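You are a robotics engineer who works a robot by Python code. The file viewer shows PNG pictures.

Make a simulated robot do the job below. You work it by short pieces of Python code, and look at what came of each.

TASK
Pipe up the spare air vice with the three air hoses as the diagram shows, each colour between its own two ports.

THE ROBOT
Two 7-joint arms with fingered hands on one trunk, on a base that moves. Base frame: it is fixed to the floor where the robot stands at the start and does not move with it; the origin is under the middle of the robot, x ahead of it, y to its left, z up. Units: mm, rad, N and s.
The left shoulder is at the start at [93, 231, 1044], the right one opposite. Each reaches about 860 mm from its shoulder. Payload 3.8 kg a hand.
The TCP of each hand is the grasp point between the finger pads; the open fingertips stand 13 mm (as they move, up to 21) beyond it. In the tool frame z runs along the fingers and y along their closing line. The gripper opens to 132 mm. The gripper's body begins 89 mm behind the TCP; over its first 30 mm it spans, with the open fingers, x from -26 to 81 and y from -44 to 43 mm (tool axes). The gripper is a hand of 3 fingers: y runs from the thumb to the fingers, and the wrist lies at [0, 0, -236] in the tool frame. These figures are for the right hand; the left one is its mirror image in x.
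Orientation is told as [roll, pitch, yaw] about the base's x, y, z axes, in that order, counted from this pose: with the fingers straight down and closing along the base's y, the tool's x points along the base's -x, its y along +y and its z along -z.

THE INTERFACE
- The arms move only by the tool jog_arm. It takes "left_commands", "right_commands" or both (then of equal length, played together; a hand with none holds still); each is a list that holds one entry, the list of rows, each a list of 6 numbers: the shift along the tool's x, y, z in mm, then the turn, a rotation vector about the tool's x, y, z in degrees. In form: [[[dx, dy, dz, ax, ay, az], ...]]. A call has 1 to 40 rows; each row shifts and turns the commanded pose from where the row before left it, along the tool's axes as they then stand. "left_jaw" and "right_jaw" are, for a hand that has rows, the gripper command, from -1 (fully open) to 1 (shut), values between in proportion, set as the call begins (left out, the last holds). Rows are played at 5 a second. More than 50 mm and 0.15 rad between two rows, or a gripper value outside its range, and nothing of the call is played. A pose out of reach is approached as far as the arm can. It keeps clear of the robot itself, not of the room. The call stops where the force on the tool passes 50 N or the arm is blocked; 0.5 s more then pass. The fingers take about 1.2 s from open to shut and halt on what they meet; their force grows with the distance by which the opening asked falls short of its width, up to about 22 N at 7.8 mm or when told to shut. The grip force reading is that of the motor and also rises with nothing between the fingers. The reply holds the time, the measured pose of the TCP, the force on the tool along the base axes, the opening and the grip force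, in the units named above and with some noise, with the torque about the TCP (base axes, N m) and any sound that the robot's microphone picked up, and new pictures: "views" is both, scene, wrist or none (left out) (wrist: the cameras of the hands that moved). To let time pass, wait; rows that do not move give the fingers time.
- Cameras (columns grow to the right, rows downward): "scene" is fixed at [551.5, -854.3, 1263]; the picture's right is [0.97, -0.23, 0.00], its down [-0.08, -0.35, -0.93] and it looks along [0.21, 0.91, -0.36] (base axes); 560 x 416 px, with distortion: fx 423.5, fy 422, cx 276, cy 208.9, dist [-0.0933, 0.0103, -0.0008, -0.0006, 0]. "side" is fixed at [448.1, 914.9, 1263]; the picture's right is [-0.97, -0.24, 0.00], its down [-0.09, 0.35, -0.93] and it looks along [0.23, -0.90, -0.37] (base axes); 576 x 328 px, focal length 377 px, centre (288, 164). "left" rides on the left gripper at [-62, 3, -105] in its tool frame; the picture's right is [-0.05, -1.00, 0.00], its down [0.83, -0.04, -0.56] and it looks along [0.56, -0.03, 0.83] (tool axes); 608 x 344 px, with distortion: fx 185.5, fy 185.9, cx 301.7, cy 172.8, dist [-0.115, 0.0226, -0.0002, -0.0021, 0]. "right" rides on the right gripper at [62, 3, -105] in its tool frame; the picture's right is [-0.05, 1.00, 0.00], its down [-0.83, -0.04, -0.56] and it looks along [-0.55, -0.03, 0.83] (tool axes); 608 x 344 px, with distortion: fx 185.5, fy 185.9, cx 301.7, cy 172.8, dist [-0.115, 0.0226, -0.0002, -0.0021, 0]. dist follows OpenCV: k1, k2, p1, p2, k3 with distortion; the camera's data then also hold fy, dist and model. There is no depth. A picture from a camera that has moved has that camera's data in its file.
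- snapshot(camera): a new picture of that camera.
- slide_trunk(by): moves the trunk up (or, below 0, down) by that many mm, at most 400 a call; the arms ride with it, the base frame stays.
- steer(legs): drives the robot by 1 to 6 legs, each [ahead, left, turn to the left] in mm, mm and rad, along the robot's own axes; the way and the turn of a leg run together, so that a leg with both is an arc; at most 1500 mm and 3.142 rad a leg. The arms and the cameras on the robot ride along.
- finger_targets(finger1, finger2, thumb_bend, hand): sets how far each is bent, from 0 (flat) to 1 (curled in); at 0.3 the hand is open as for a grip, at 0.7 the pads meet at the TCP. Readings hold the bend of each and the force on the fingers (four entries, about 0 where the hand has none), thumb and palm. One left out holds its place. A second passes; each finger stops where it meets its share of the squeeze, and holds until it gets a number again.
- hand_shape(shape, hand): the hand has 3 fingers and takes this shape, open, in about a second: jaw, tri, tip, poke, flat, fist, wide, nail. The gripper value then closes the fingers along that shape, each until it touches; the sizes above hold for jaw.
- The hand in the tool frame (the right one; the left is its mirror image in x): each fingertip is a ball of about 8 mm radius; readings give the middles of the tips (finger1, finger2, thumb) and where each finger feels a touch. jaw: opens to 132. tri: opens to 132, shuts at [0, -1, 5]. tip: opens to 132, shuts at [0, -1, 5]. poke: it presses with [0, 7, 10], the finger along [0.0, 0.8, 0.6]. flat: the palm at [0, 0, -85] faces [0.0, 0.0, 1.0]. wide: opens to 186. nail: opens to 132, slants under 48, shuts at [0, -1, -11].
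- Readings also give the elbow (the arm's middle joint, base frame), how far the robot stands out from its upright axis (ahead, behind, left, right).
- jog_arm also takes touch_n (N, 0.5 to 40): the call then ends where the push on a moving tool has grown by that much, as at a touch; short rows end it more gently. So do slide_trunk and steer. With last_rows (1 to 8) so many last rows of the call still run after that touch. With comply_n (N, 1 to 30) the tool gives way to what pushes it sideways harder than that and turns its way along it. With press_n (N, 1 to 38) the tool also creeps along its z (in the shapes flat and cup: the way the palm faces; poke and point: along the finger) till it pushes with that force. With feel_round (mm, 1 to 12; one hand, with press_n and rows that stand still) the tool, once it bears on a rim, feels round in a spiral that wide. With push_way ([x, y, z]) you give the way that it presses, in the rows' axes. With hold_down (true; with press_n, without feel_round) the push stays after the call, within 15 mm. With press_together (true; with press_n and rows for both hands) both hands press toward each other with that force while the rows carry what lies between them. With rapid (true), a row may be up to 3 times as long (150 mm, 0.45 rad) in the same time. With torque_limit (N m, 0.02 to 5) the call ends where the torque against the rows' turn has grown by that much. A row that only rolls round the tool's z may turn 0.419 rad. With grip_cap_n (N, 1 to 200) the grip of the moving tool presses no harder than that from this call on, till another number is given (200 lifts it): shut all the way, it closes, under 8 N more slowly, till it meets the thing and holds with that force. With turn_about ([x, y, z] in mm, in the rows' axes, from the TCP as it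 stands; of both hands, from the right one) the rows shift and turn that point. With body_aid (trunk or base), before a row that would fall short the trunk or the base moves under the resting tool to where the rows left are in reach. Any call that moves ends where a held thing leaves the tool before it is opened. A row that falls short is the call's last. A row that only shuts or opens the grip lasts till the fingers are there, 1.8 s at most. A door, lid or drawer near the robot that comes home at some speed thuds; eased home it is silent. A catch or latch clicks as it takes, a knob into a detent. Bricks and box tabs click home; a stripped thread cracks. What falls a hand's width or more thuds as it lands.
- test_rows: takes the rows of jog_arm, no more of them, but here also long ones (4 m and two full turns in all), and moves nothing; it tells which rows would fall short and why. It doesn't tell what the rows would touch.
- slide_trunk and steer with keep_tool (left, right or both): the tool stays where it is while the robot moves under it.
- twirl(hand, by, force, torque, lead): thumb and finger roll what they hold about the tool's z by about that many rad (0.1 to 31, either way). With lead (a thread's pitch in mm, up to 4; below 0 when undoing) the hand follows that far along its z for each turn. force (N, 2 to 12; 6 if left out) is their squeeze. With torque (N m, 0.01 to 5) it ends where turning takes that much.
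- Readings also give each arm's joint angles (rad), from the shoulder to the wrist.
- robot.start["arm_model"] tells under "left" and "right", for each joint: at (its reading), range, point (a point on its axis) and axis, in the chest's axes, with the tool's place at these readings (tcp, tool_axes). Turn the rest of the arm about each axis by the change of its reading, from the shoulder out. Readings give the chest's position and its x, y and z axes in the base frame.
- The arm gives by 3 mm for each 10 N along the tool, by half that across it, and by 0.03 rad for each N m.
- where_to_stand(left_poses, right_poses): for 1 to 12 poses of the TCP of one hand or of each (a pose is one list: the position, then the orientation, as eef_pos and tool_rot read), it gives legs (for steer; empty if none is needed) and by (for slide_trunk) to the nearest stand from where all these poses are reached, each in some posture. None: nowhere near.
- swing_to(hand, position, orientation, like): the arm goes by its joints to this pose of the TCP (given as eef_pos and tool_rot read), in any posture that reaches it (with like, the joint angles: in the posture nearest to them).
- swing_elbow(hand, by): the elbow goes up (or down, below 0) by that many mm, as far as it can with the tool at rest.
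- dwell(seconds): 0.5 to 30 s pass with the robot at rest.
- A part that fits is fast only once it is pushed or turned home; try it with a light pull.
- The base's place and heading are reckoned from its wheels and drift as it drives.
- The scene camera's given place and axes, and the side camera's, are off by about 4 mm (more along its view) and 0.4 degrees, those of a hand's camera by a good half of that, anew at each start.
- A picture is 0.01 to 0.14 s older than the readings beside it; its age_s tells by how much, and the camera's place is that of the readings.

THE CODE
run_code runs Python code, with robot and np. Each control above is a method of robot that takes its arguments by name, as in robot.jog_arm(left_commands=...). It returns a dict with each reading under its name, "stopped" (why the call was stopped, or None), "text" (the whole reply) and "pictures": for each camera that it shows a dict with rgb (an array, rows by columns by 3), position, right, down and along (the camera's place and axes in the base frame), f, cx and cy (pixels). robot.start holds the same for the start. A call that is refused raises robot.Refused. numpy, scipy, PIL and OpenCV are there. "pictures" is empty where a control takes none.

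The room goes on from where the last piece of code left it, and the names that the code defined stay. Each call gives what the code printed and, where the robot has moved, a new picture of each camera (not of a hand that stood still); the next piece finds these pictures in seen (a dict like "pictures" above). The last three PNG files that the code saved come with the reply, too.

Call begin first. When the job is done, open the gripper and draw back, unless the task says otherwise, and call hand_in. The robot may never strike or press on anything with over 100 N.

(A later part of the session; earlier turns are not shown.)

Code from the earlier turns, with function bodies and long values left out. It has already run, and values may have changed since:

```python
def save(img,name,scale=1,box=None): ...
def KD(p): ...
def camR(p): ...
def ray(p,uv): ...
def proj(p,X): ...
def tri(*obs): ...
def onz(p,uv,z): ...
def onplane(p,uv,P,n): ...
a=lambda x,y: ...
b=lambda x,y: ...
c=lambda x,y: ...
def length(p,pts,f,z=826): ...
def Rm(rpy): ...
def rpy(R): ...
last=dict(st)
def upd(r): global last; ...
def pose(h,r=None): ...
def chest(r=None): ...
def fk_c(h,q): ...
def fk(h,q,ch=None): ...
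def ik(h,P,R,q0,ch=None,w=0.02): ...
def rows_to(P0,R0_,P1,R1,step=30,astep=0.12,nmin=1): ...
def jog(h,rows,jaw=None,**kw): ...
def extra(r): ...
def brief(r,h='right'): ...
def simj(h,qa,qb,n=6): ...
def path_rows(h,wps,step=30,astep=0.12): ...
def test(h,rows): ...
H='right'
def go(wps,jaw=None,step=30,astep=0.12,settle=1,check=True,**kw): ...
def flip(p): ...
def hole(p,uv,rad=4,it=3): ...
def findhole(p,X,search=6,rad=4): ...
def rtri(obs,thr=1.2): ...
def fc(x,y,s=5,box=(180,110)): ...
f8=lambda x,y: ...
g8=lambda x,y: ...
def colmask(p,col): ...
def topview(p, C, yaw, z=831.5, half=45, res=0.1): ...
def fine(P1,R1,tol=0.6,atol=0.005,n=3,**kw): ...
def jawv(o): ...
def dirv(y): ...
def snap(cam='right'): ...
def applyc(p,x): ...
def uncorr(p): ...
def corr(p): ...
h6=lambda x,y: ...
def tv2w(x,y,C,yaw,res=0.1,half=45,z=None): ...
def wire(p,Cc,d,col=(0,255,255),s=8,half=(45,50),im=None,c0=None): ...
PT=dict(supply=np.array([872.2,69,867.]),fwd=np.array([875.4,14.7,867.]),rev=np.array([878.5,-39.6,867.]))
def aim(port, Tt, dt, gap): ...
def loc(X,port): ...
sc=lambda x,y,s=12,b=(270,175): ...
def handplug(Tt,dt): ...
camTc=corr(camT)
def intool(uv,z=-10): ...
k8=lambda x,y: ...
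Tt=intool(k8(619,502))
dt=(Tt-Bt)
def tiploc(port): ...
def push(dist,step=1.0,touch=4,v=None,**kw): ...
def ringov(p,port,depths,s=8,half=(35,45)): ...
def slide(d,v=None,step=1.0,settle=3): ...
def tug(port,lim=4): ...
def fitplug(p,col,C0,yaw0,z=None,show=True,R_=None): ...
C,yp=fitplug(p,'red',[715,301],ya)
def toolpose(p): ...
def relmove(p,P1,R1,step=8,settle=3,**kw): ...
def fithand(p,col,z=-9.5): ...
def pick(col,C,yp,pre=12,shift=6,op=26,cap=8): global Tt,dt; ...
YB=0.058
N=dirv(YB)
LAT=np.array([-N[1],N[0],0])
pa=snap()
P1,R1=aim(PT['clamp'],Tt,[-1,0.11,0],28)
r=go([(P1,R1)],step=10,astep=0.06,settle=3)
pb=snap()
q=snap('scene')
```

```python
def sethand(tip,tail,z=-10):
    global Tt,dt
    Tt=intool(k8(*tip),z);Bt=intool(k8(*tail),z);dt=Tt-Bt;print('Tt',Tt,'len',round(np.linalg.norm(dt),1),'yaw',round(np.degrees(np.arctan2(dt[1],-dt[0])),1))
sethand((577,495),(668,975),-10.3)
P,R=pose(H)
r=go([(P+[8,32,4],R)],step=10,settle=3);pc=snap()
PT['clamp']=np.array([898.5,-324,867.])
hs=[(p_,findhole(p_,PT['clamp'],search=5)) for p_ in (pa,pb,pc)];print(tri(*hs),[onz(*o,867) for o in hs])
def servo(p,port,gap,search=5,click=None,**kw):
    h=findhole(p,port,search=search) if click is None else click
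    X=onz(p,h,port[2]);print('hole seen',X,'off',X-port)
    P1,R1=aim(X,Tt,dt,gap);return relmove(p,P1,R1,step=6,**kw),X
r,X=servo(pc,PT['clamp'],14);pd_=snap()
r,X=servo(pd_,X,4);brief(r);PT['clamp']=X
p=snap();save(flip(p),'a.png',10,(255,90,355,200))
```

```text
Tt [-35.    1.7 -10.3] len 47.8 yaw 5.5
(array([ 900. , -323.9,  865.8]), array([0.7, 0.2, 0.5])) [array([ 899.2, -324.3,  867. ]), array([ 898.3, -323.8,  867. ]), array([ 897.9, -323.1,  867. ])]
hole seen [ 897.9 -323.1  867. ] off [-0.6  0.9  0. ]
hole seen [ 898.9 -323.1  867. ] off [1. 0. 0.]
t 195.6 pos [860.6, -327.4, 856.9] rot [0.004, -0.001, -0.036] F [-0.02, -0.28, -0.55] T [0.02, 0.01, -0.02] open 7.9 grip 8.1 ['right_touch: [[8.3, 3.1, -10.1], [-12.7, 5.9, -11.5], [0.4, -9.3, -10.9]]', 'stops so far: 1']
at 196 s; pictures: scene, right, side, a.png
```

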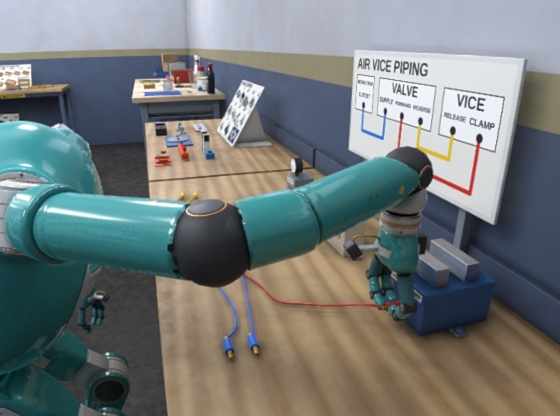

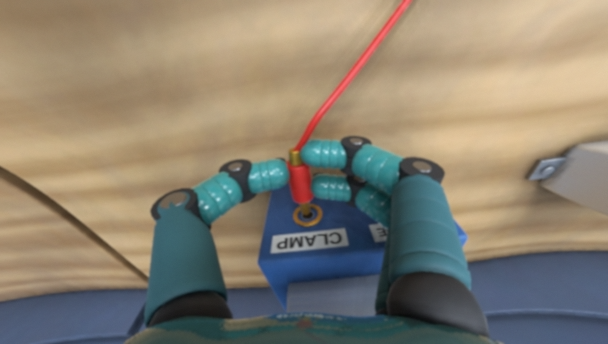

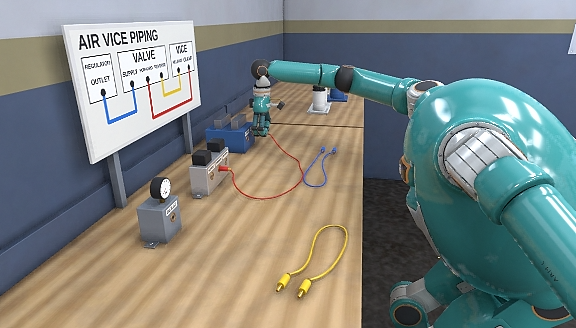

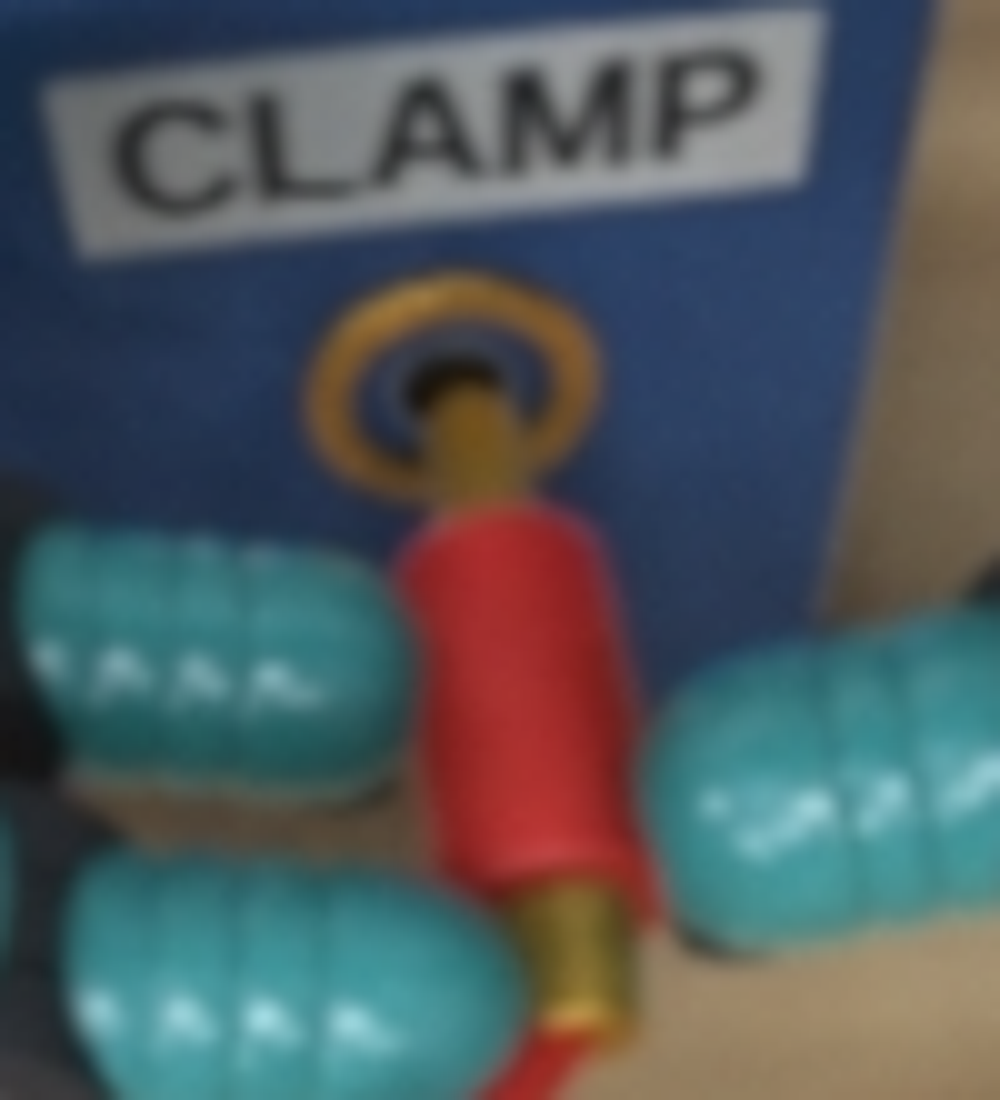

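```python
def Fn(r=None):
    r=r or last;return float(np.array(r.get('right_mean force',r['right_ft_force']))@N)
def log(r,port): print('  tip',tiploc(port),'F',r.get('right_mean force',r['right_ft_force']),'T',r['right_torque'],[e for e in extra(r) if 'heard' in e or 'leant' in e or 'stopped' in e or 'touch' in e])
def stage1(port,depth=9,fmax=8):
    for i in range(8):
        r=push(3 if i<2 else 2,touch=4);log(r,port)
        if tiploc(port)[0]>depth or Fn(r)<-fmax or (tiploc(port)[0]<2.5 and Fn(r)<-3):break
    return r
r=slide(0.5,v=LAT,settle=1)
r=stage1(PT['clamp'])
p=snap();save(flip(p),'a.png',8,(230,90,380,210))
```

```text
tip [-1.4 -1.2  1.3] F [0.33, 0.12, -0.38] T [0.02, -0.01, 0.01] ['right_touch: [[8.3, 2.6, -9.9], [-12.2, 6.0, -10.8], [0.6, -8.9, -11.5]]']
  tip [ 1.5 -1.1  3. ] F [-0.76, 0.82, -0.12] T [-0.01, -0.03, -0.01] ['right_touch: [[6.9, 2.8, -11.4], [-12.0, 6.3, -10.6], [1.2, -9.0, -10.5]]']
  tip [ 3.1 -1.1  2. ] F [-4.01, 0.69, -0.22] T [-0.01, -0.03, -0.02] ['right_touch: [[6.9, 2.6, -11.3], [-12.6, 6.2, -10.8], [0.9, -9.8, -10.7]]', "stopped in row 4 (right hand): the force on the tool changed by as much as was asked; the commanded pose now lies on the row's line, as far along as the tool got"]
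  tip [ 3.1 -1.   2.1] F [-2.7, 0.1, 0.7] T [-0.01, -0.05, -0.01] ['right_touch: [[7.6, 3.1, -10.0], [-11.8, 5.4, -9.8], [0.3, -9.0, -9.6]]', "stopped in row 3 (right hand): the force on the tool changed by as much as was asked; the commanded pose now lies on the row's line, as far along as the tool got"]
  tip [ 3.1 -1.   1.9] F [-5.39, -0.85, -0.2] T [-0.01, -0.06, 0.03] ['right_touch: [[6.9, 2.5, -10.8], [-11.9, 5.7, -9.9], [0.8, -9.1, -9.8]]', "stopped in row 4 (right hand): the force on the tool changed by as much as was asked; the commanded pose now lies on the row's line, as far along as the tool got"]
  tip [ 3.2 -1.   2. ] F [-2.5, 0.1, 0.5] T [0.01, -0.03, -0.02] ['right_touch: [[6.9, 3.0, -9.9], [-11.9, 5.7, -10.3], [1.1, -9.4, -9.7]]', "stopped in row 3 (right hand): the force on the tool changed by as much as was asked; the commanded pose now lies on the row's line, as far along as the tool got"]
  tip [ 2.1 -2.8  2.3] F [-6.69, 0.3, 0.3] T [-0.02, -0.05, 0.0] ['right_touch: [[7.0, 3.5, -10.1], [-11.4, 6.8, -9.9], [0.0, -8.7, -9.5]]', "stopped in row 4 (right hand): the force on the tool changed by as much as was asked; the commanded pose now lies on the row's line, as far along as the tool got"]
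at 205 s; pictures: scene, right, side, a.png
```

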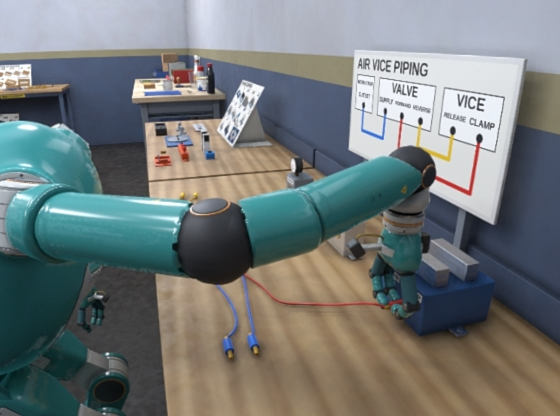

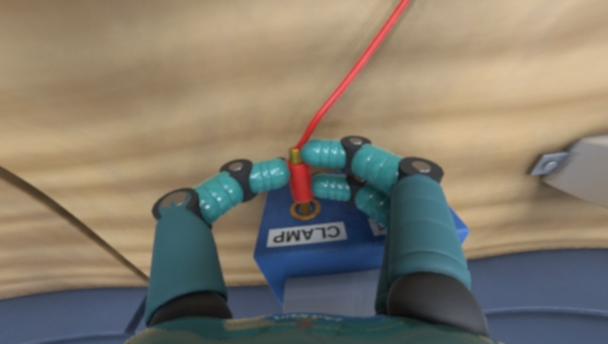

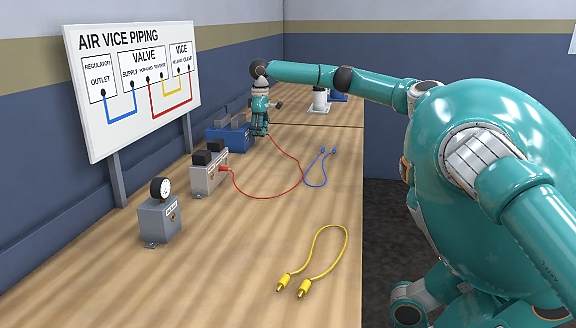

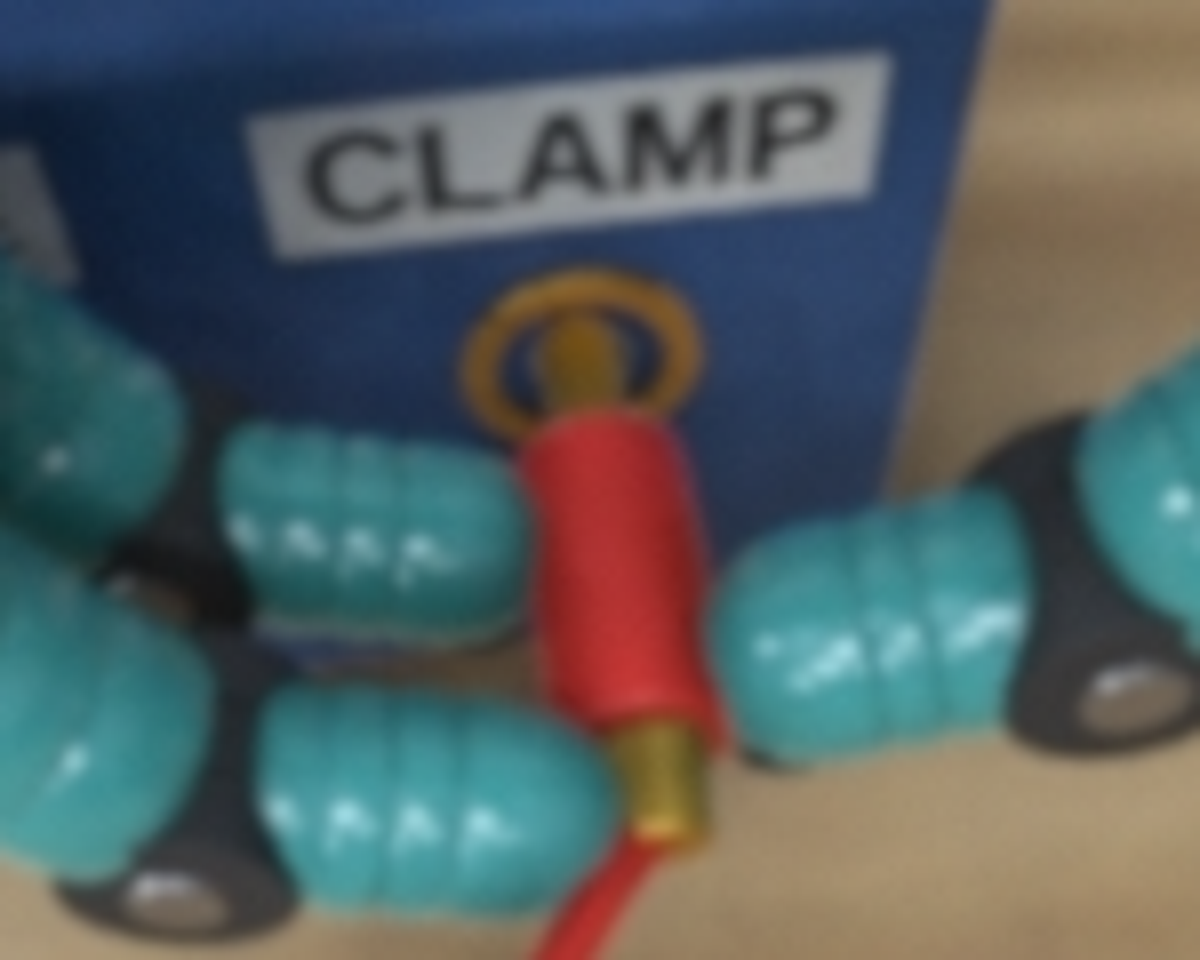

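```python
r=slide(-4);log(r,PT['clamp'])
r=slide(-3,v=[0,0,1]);log(r,PT['clamp'])
p=snap();save(flip(p),'b.png',10,(255,90,355,200))
def stage1(port,depth=10,fmax=8,n=7):
    stops=0
    for i in range(n):
        r=push(2,touch=5);log(r,port)
        stops+=bool(r['stopped'])
        if tiploc(port)[0]>depth or Fn(r)<-fmax or stops>=2 or (tiploc(port)[0]<4 and Fn(r)<-3.5):break
    return r
r=stage1(PT['clamp'])
p=snap();save(flip(p),'a.png',8,(230,90,380,210))
```

```text
tip [ 1.1 -0.4  2.1] F [-0.12, 0.39, -0.12] T [0.0, 0.03, 0.02] ['right_touch: [[8.0, 3.1, -9.5], [-12.6, 6.0, -9.7], [0.3, -8.9, -10.3]]']
  tip [-1.4 -2.3 -2.9] F [-0.11, 0.16, -0.28] T [0.0, 0.01, 0.01] ['right_touch: [[8.1, 3.4, -9.9], [-11.6, 5.9, -9.9], [-0.3, -8.8, -9.9]]']
  tip [ 0.7 -2.5 -3.1] F [-0.15, -0.32, -0.24] T [-0.02, 0.01, 0.01] ['right_touch: [[7.9, 3.6, -10.2], [-12.4, 5.5, -10.5], [-0.4, -9.4, -9.6]]']
  tip [ 3.3 -3.1 -2.3] F [-0.17, 0.01, -0.08] T [-0.01, -0.01, 0.02] ['right_touch: [[7.8, 3.9, -10.4], [-12.2, 6.0, -10.2], [0.0, -8.9, -10.1]]']
  tip [ 5.4 -1.6 -2.3] F [-1.44, 0.67, 0.19] T [-0.02, 0.03, 0.01] ['right_touch: [[8.0, 2.8, -9.9], [-11.7, 6.3, -9.7], [1.1, -9.7, -9.9]]']
  tip [ 6.8 -1.  -2.6] F [-3.17, -0.03, 0.17] T [-0.01, -0.07, 0.03] ['right_touch: [[7.8, 2.8, -10.2], [-11.9, 5.3, -10.1], [0.2, -8.3, -9.9]]']
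  tip [ 7.6 -2.2 -3.3] F [-5.48, 0.34, 0.24] T [-0.05, -0.07, 0.0] ['right_touch: [[6.5, 3.9, -9.8], [-12.0, 6.4, -9.8], [-0.3, -9.3, -9.5]]']
  tip [ 9.7 -3.1 -3. ] F [-3.75, 0.53, 0.42] T [0.0, -0.06, 0.05] ['right_touch: [[7.4, 4.0, -10.1], [-11.7, 5.7, -9.9], [0.2, -8.6, -9.4]]']
  tip [11.2 -1.4 -2.6] F [-5.91, -0.36, 1.16] T [-0.03, -0.1, -0.01] ['right_touch: [[6.7, 3.8, -10.5], [-11.8, 6.4, -10.0], [-0.5, -8.4, -9.8]]']
at 215 s; pictures: scene, right, side, b.png, a.png
```

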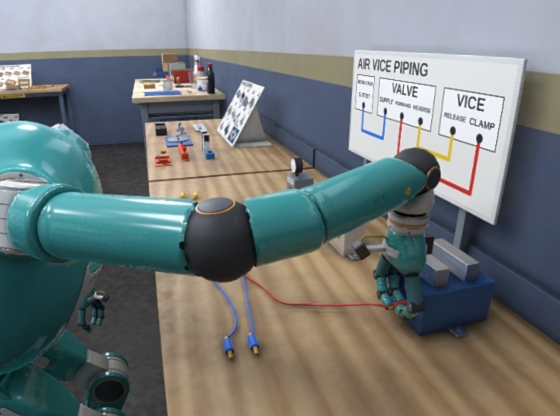

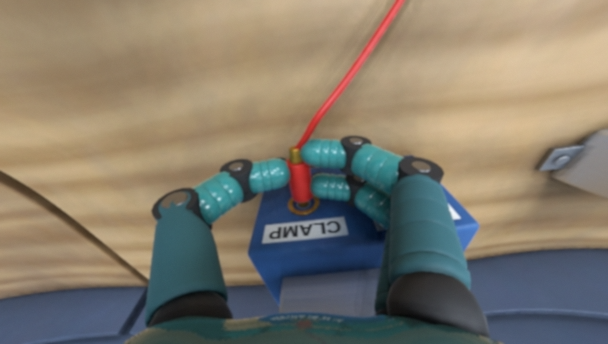

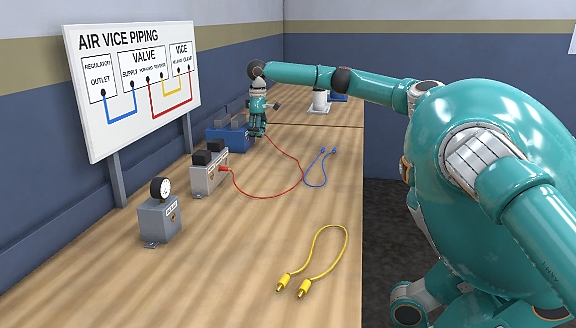

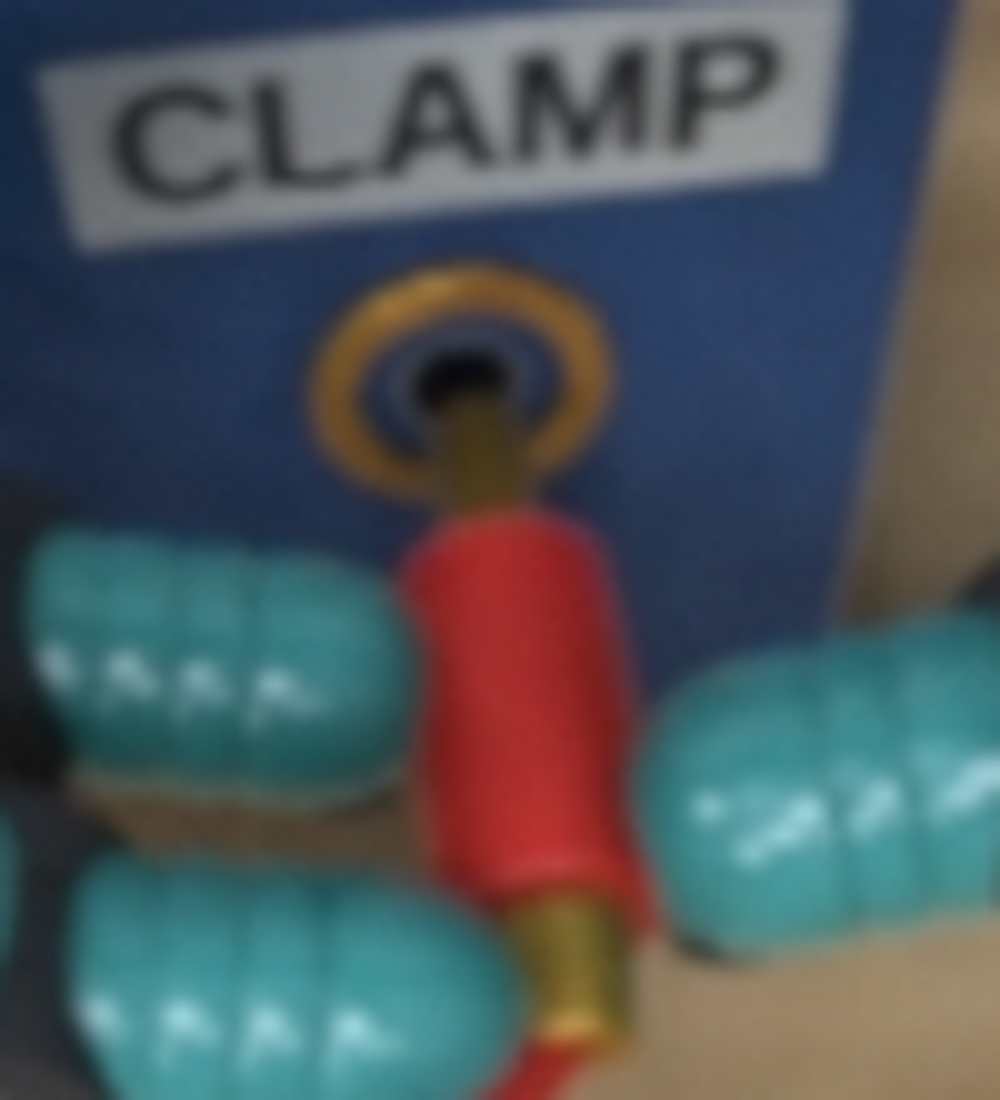

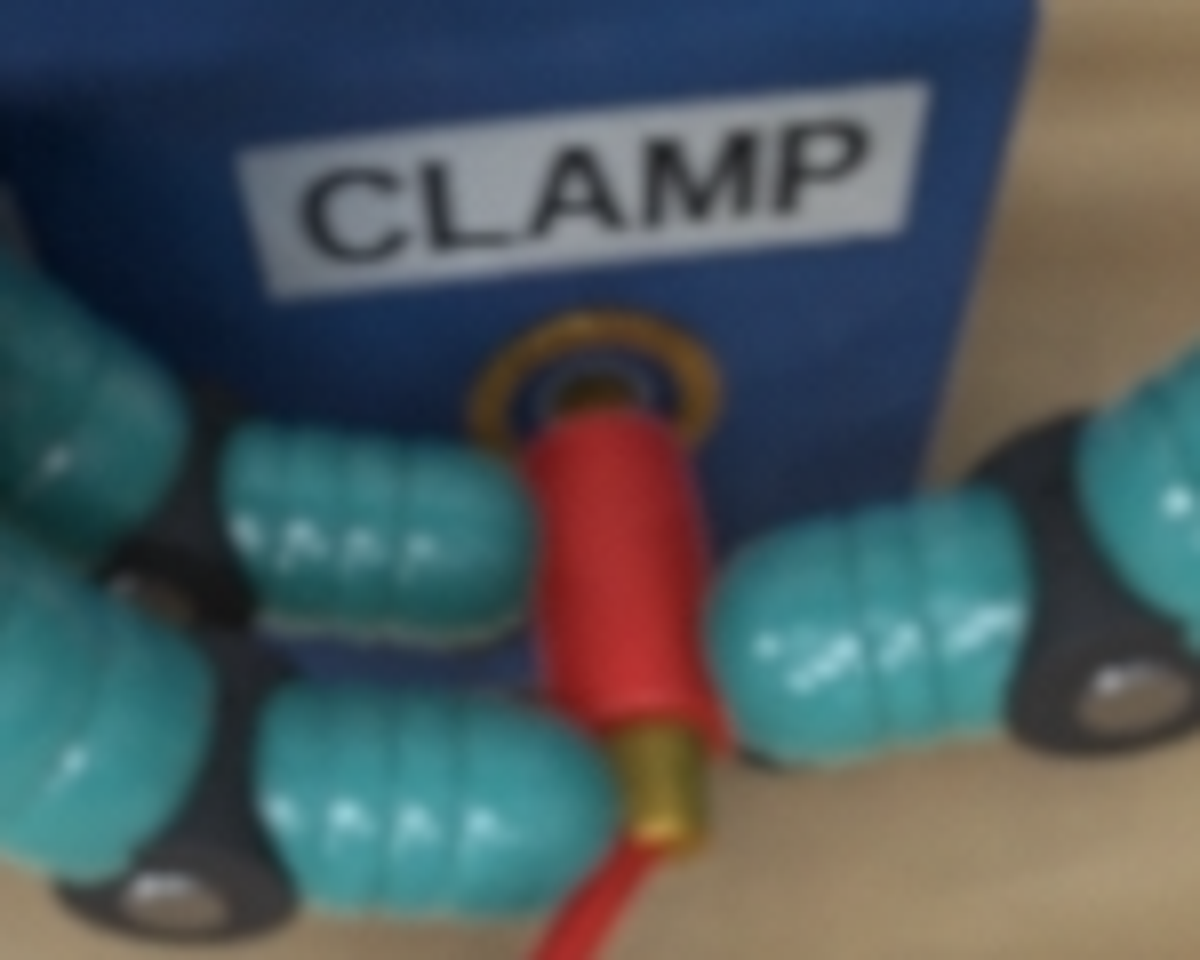

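```python
def regrip_pose(col,dyaw=3.5,shift=8.0,z=-10,op=22):
    r=jog(H,[[0]*6]*7,jaw=jawv(op));brief(r)
    p=snap();T_,d_,im=fithand(p,col,z);P,R=toolpose(p)
    Cw=P+R@(T_-26.7*d_);Rg=Rm([0,0,YB+np.radians(dyaw)])
    Pg=Cw-shift*N+Rg@np.array([0,1.0,0]);Pg[2]=P[2]
    r=relmove(p,Pg,Rg,step=2,touch_n=4);brief(r)
    p=snap();T_,d_,im2=fithand(p,col,z);save(np.hstack([im,im2]),'a.png')
    return T_,d_
r=jog(H,[[0]*6]*4,jaw=1,grip_cap_n=20)
for i in range(2):
    r=push(2,touch=6);log(r,PT['clamp'])
    if Fn(r)<-8:break
r=slide(Fn(r)*0.25);log(r,PT['clamp'])
Tt,dt=regrip_pose('red')
```

```text
tip [11.6 -1.2 -3. ] F [-10.28, 0.07, -0.68] T [-0.03, -0.13, 0.12] ['right_touch: [[8.0, 3.0, -10.2], [-12.2, 5.7, -10.9], [0.4, -9.2, -10.6]]']
  tip [11.2 -1.3 -3.4] F [-3.74, 0.57, 1.64] T [0.0, -0.08, 0.05] ['right_touch: [[8.9, 1.8, -9.9], [-11.8, 6.5, -11.2], [0.5, -8.9, -11.3]]']
t 220.9 pos [876.6, -325.0, 853.9] rot [0.002, -0.003, -0.033] F [-2.05, -0.12, 0.48] T [0.0, -0.06, 0.07] open 22.6 grip 0.0 ['right_touch: [-, [-18.5, 56.9, -46.0], -]', 'stops so far: 1']
in hand: centre [ -6.2  -0.8 -10. ] yaw deg 5.4
t 222.3 pos [874.1, -323.8, 852.9] rot [-0.006, 0.005, 0.116] F [0.11, 0.47, -0.49] T [-0.01, 0.02, 0.0] open 22.4 grip 0.0 ['stops so far: 1']
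in hand: centre [ -8.1  -2.2 -10. ] yaw deg -4.0
at 222 s; pictures: scene, right, side, a.png
```

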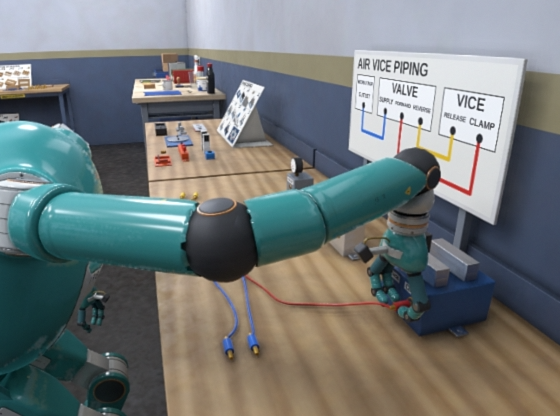

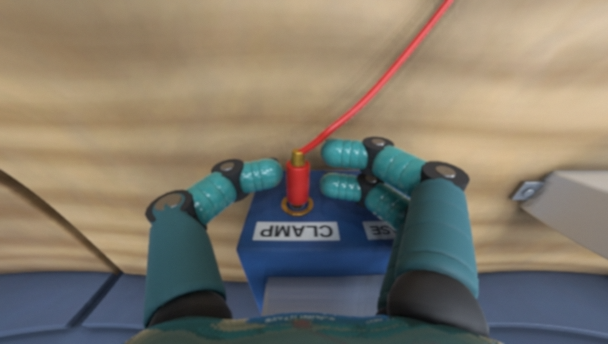

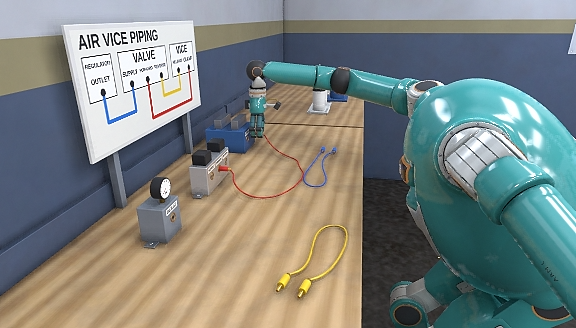

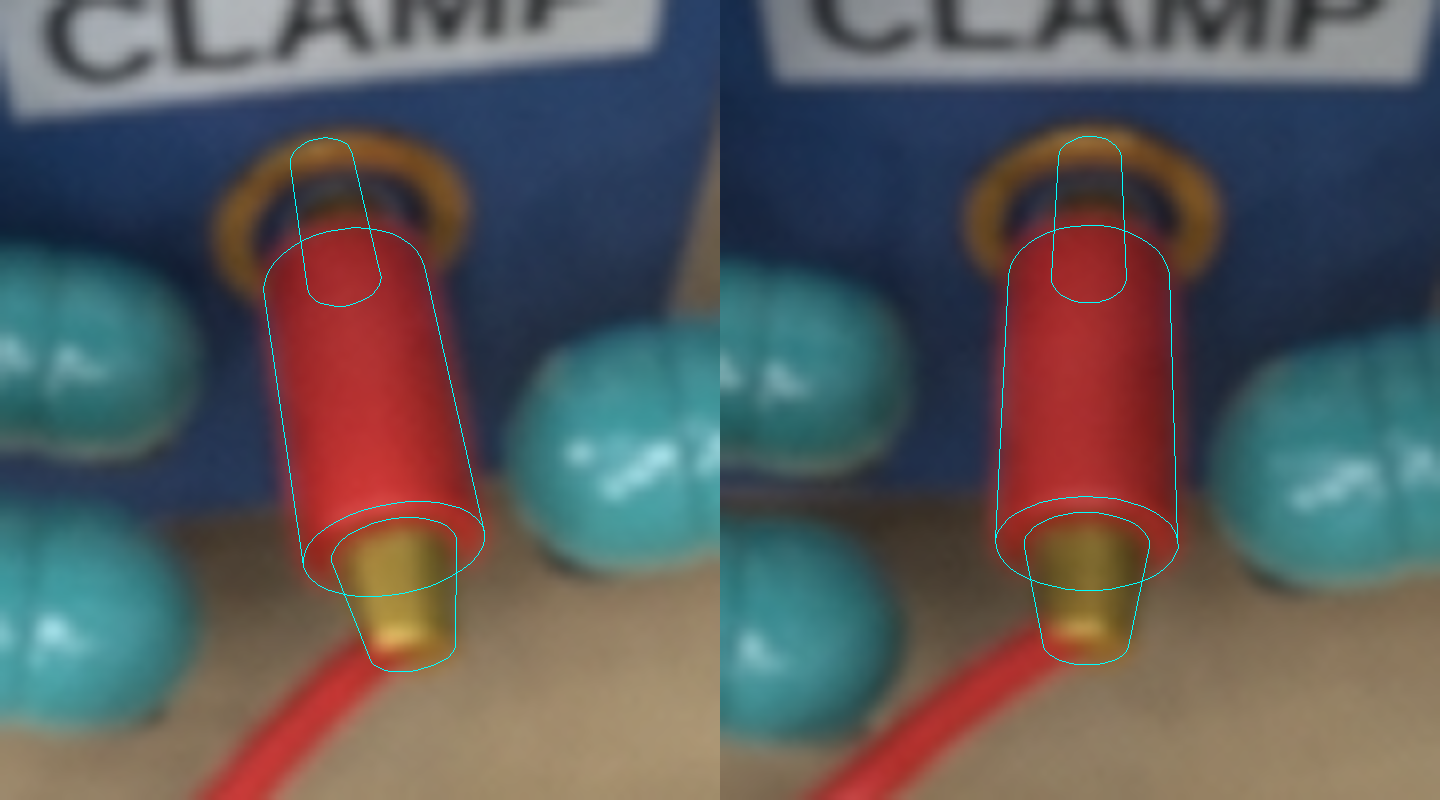

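```python
def stage2(port,n=9,fmax=24):
    r=jog(H,[[0]*6]*8,jaw=1,grip_cap_n=20);log(r,port);p0=snap();ok=False
    for i in range(n):
        r=push(2,touch=9);log(r,port)
        if 'snap' in r['text']: ok=True;break
        if r['stopped'] or Fn(r)<-fmax:break
    p1=snap();ims=[p0,p1]
    if ok:
        r=push(1,touch=6);log(r,port)
        r=tug(port);ims.append(snap())
        r=slide(1.5);log(r,port)
    save(np.hstack([flip(x)[110:210,265:345] for x in ims]),'a.png',6)
    return ok
print(stage2(PT['clamp']))
```

```text
tip [10.1 -1.6 -2.1] F [-0.78, 0.53, 0.54] T [0.06, -0.01, -0.04] ['right_touch: [[10.7, -0.2, -8.8], [-11.9, 3.2, -10.9], [0.1, -10.0, -11.0]]']
  tip [10.2 -1.7 -1.9] F [-2.95, 0.07, 0.1] T [0.05, -0.05, -0.07] ['right_touch: [[10.8, 0.3, -9.5], [-12.6, 3.1, -10.6], [0.3, -10.5, -10.6]]']
  tip [10.9 -3.  -1. ] F [-9.47, 0.28, 0.61] T [0.0, -0.1, -0.07] ['right_touch: [[10.0, 1.1, -9.1], [-11.1, 3.7, -10.6], [0.6, -10.2, -10.9]]']
  tip [11.  -2.9 -2.7] F [-14.77, 1.02, 0.43] T [-0.01, -0.18, -0.07] ['right_touch: [[10.0, 1.2, -8.8], [-12.2, 3.7, -9.7], [0.2, -10.1, -11.7]]']
  tip [12.7 -3.5 -0.7] F [-17.14, 0.34, 0.66] T [-0.01, -0.19, -0.07] ['right_touch: [[10.7, 1.3, -9.6], [-12.2, 3.9, -9.6], [0.1, -10.5, -11.2]]']
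  tip [16.4 -2.9 -2.3] F [-13.06, 0.43, 1.01] T [0.02, -0.12, -0.08] ['right_touch: [[9.8, 0.2, -8.6], [-12.0, 4.1, -10.1], [0.0, -10.1, -10.9]]', 'heard: snap']
  tip [16.9 -2.9 -2.1] F [-14.32, 0.64, 0.16] T [0.0, -0.14, -0.1] ['right_touch: [[11.0, 0.9, -8.8], [-12.2, 4.1, -10.3], [-0.1, -9.9, -10.9]]']
  tip [16.6 -2.9 -2.3] F [-9.72, 1.13, 2.01] []
  tip [16.1 -2.9 -2.4] F [-0.3, 1.85, 1.97] []
  tip [15.9 -3.  -2.1] F [5.78, 1.79, 1.87] []
  tip [16.  -2.8 -2.1] F [3.73, 0.48, 2.22] T [-0.06, 0.0, 0.0] ['right_touch: [[10.4, 1.5, -8.6], [-11.5, 4.1, -10.3], [-0.1, -10.1, -11.2]]']
True
at 235 s; pictures: scene, right, side, a.png
```

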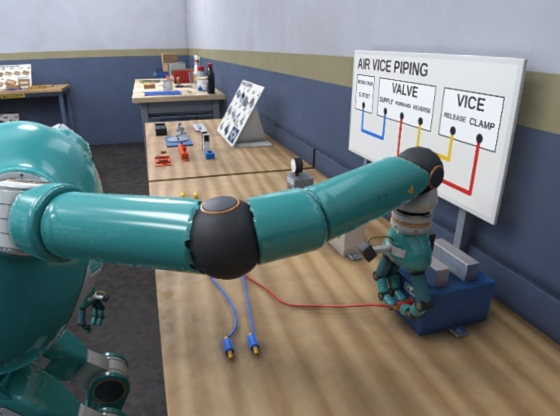

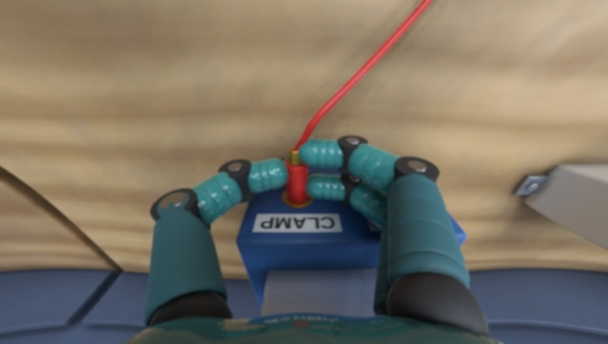

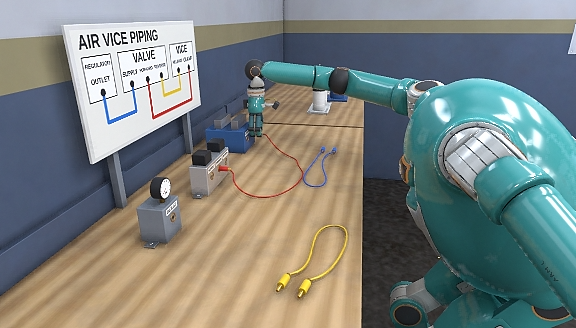

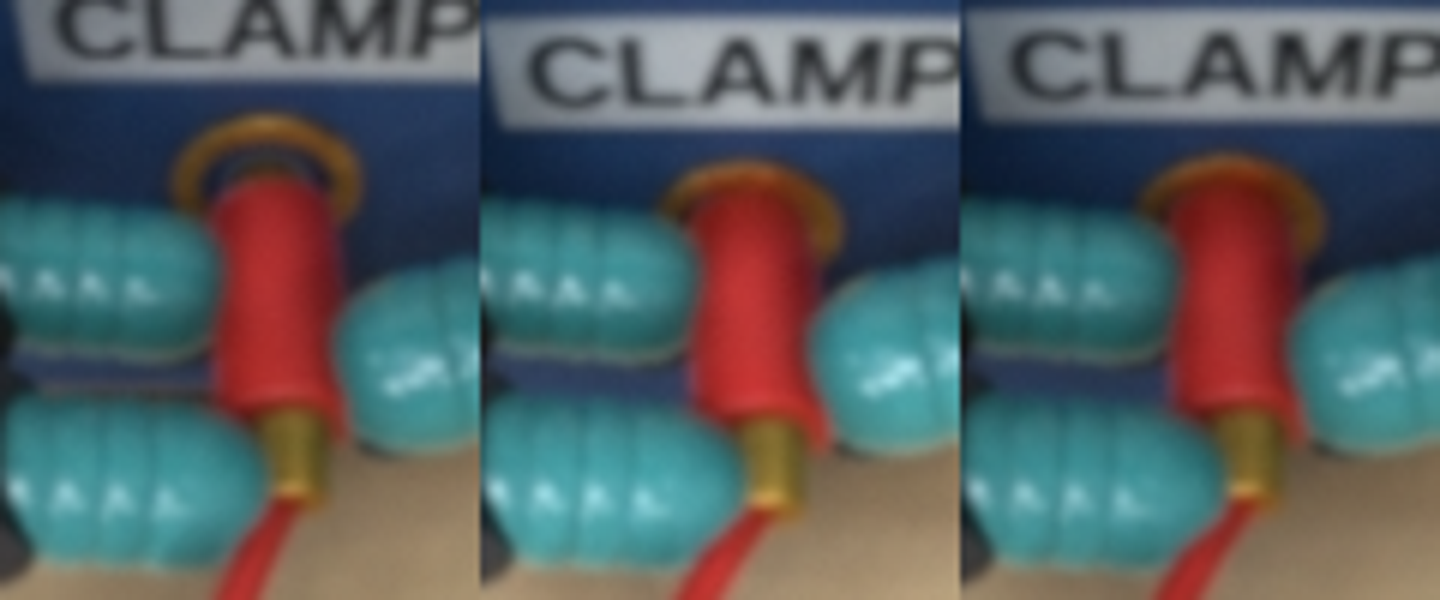

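```python
def release(op=22):
    r=jog(H,[[0]*6]*7,jaw=jawv(op));brief(r);p=snap()
    P,R=pose(H)
    r=go([(P-4*N+[0,0,18],R),(P-25*N+[0,0,50],R)],step=6,settle=1,touch_n=6);brief(r)
    return p
r=slide(1)
p=release();save(flip(p),'a.png',6,(230,90,380,210))
PT['release']=PT['clamp']+65*LAT+[1,0,-1]
RB=Rm([0,0,YB]);obs=[]
for d in ([-55,35,25],[-50,-15,25],[-45,5,-5],[-30,5,50]):
    r=go([(PT['release']+d[0]*N+d[1]*LAT+[0,0,d[2]],RB)],jaw=jawv(48) if d[2]>0 else None,step=15,settle=3,touch_n=None) if d[2]>0 else None
    if r is None: continue
    p=snap();obs.append((p,findhole(p,PT['release'],search=6,rad=3.3)))
print(tri(*obs),[onz(*o,866) for o in obs])
save(flip(obs[1][0]),'b.png',5,(180,60,430,240))
```

```text
t 238.2 pos [880.6, -325.0, 852.9] rot [-0.007, 0.006, 0.117] F [0.33, -0.09, 0.55] T [-0.01, -0.02, -0.03] open 23.3 grip 0.1 ['stops so far: 1']
t 241.0 pos [856.1, -326.5, 904.9] rot [-0.007, 0.006, 0.117] F [0.0, -0.4, 0.3] T [0.0, 0.0, -0.02] open 23.3 grip 0.1 ['stops so far: 1']
(array([ 894.7, -260.6,  865.8]), array([0.7, 0.9, 0.8])) [array([ 895.2, -261. ,  866. ]), array([ 893.5, -261. ,  866. ]), array([ 894.8, -259.8,  866. ])]
at 246 s; pictures: scene, right, side, a.png, b.png
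```

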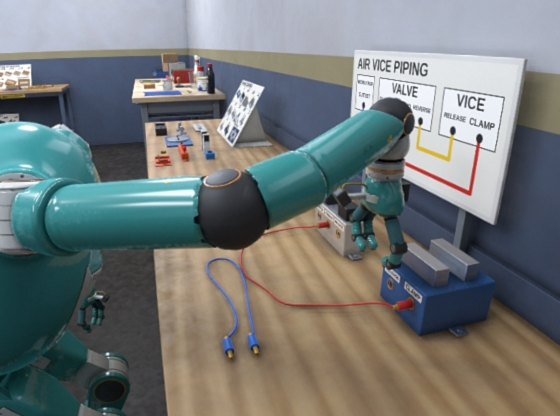

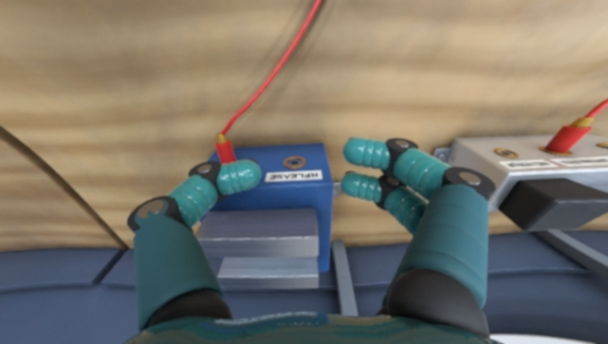

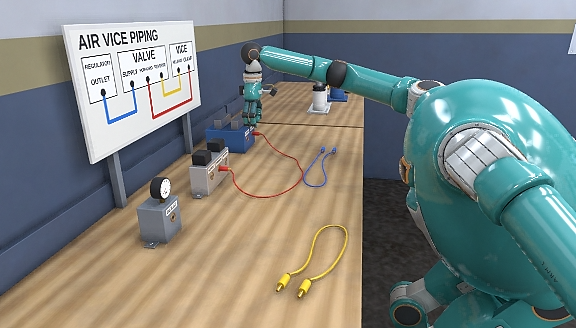

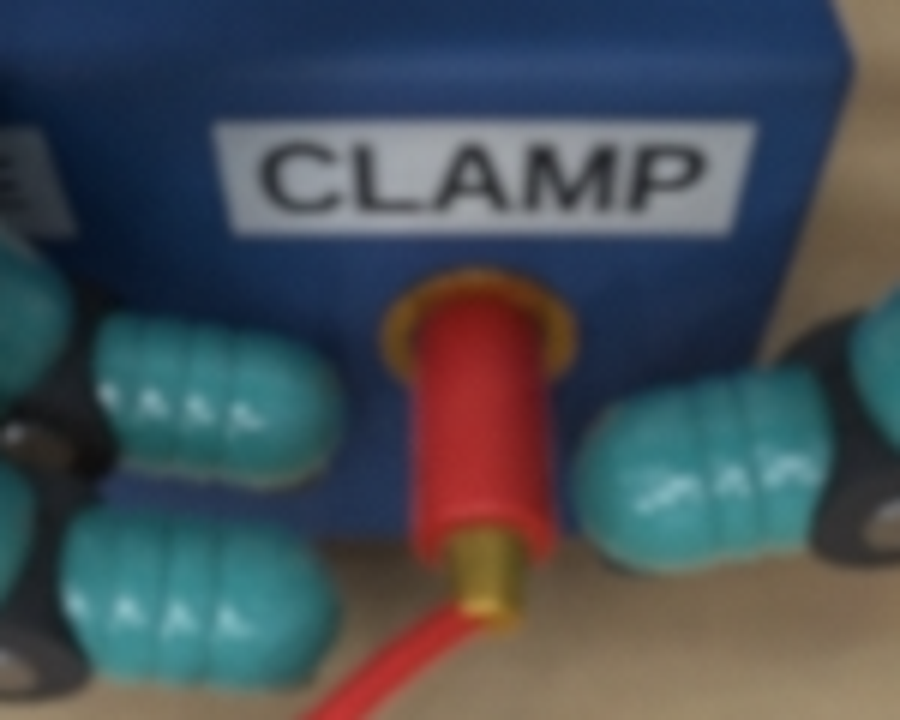

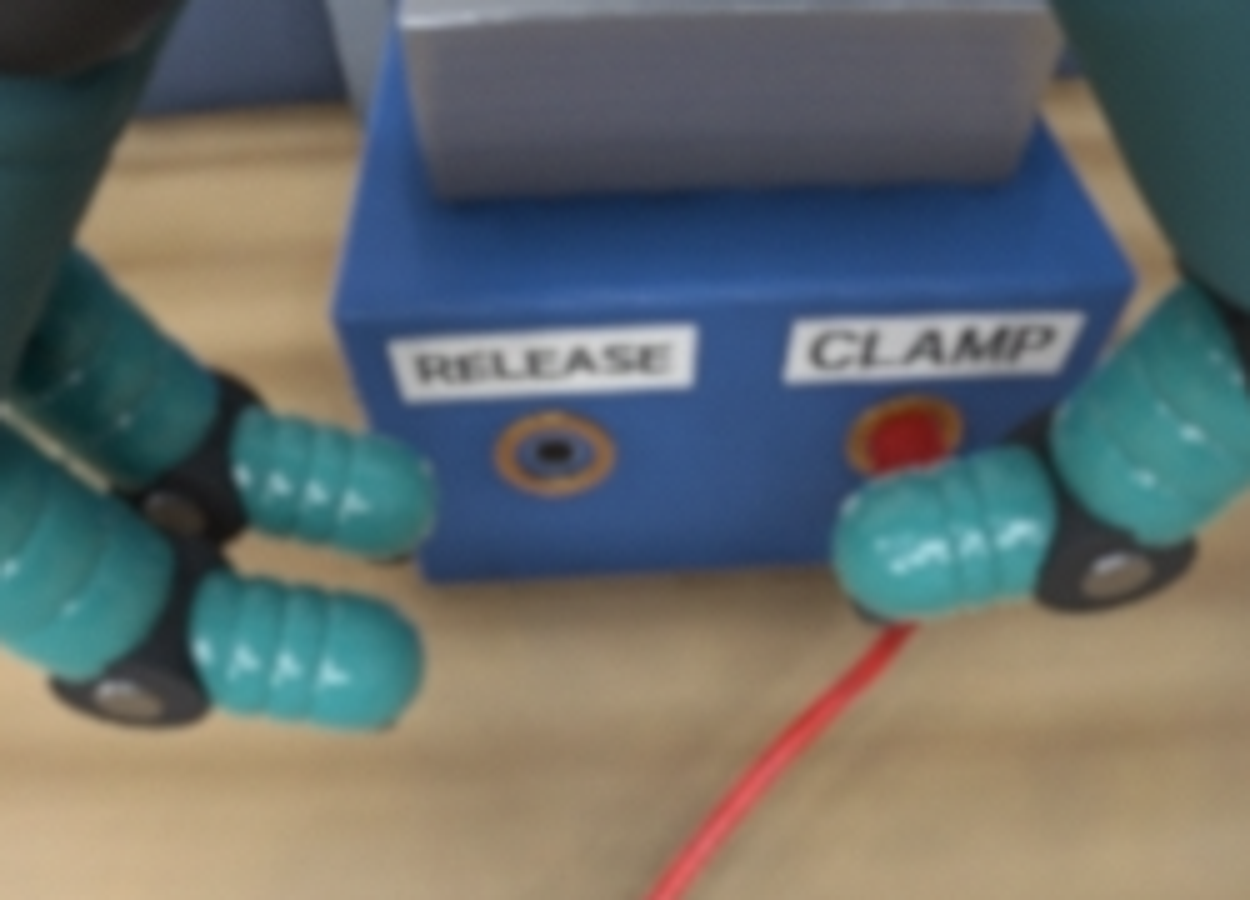

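```python
PT['release']=np.array([894.7,-260.6,865.8])
r=go([([760,-230,960],RB),([680,-100,960],Rm([0,0,0.6]))],step=25);brief(r)
r=upd(robot.hand_shape(shape='jaw',hand=H))
r=upd(robot.steer(legs=[[0,300,0]]));brief(r);print(r['robot x, y, heading'])
yy=np.radians(80)
r=go([([600,330,930],Rm([0,0,1.2])),([585,385,880],Rm([0,0,yy]))],jaw=jawv(60),step=20,settle=3);brief(r);print(r['right_joint angles'],r['right_elbow'])
p=snap()
CB,yB=fitplug(p,'yellow',[588,398],yy);CA,yA=fitplug(p,'yellow',[549,405],yy);print(CB,yB,CA,yA)
save(np.hstack([wire(p,CA,dirv(yA)),wire(p,CB,dirv(yB))]),'a.png')
```

```text
t 248.9 pos [678.9, -98.4, 960.7] rot [0.003, 0.004, 0.598] F [-1.2, 0.7, 0.3] T [-0.01, 0.01, 0.01] open 48.3 grip 0.0 ['stops so far: 1']
t 252.9 pos [662.7, 187.1, 961.3] rot [0.005, 0.003, 0.596] F [-0.1, 0.5, -0.1] T [0.03, 0.0, -0.01] open 131.8 grip 0.0 ['stops so far: 1']
[204.1, 295.9, 0.059]
t 256.0 pos [585.2, 386.8, 881.0] rot [0.003, -0.002, 1.395] F [0.48, 0.26, 0.21] T [-0.02, 0.03, 0.0] open 60.0 grip 0.1 ['stops so far: 1']
[2.203, 0.557, -1.206, 1.817, 1.737, -1.662, -1.148] [631.8, 90.9, 1080.9]
[587.6 394.3 828. ] 1.4067727083787112 [549.1 400.1 828. ] 1.4204269397324492
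at 256 s; pictures: scene, right, left, side, a.png
```

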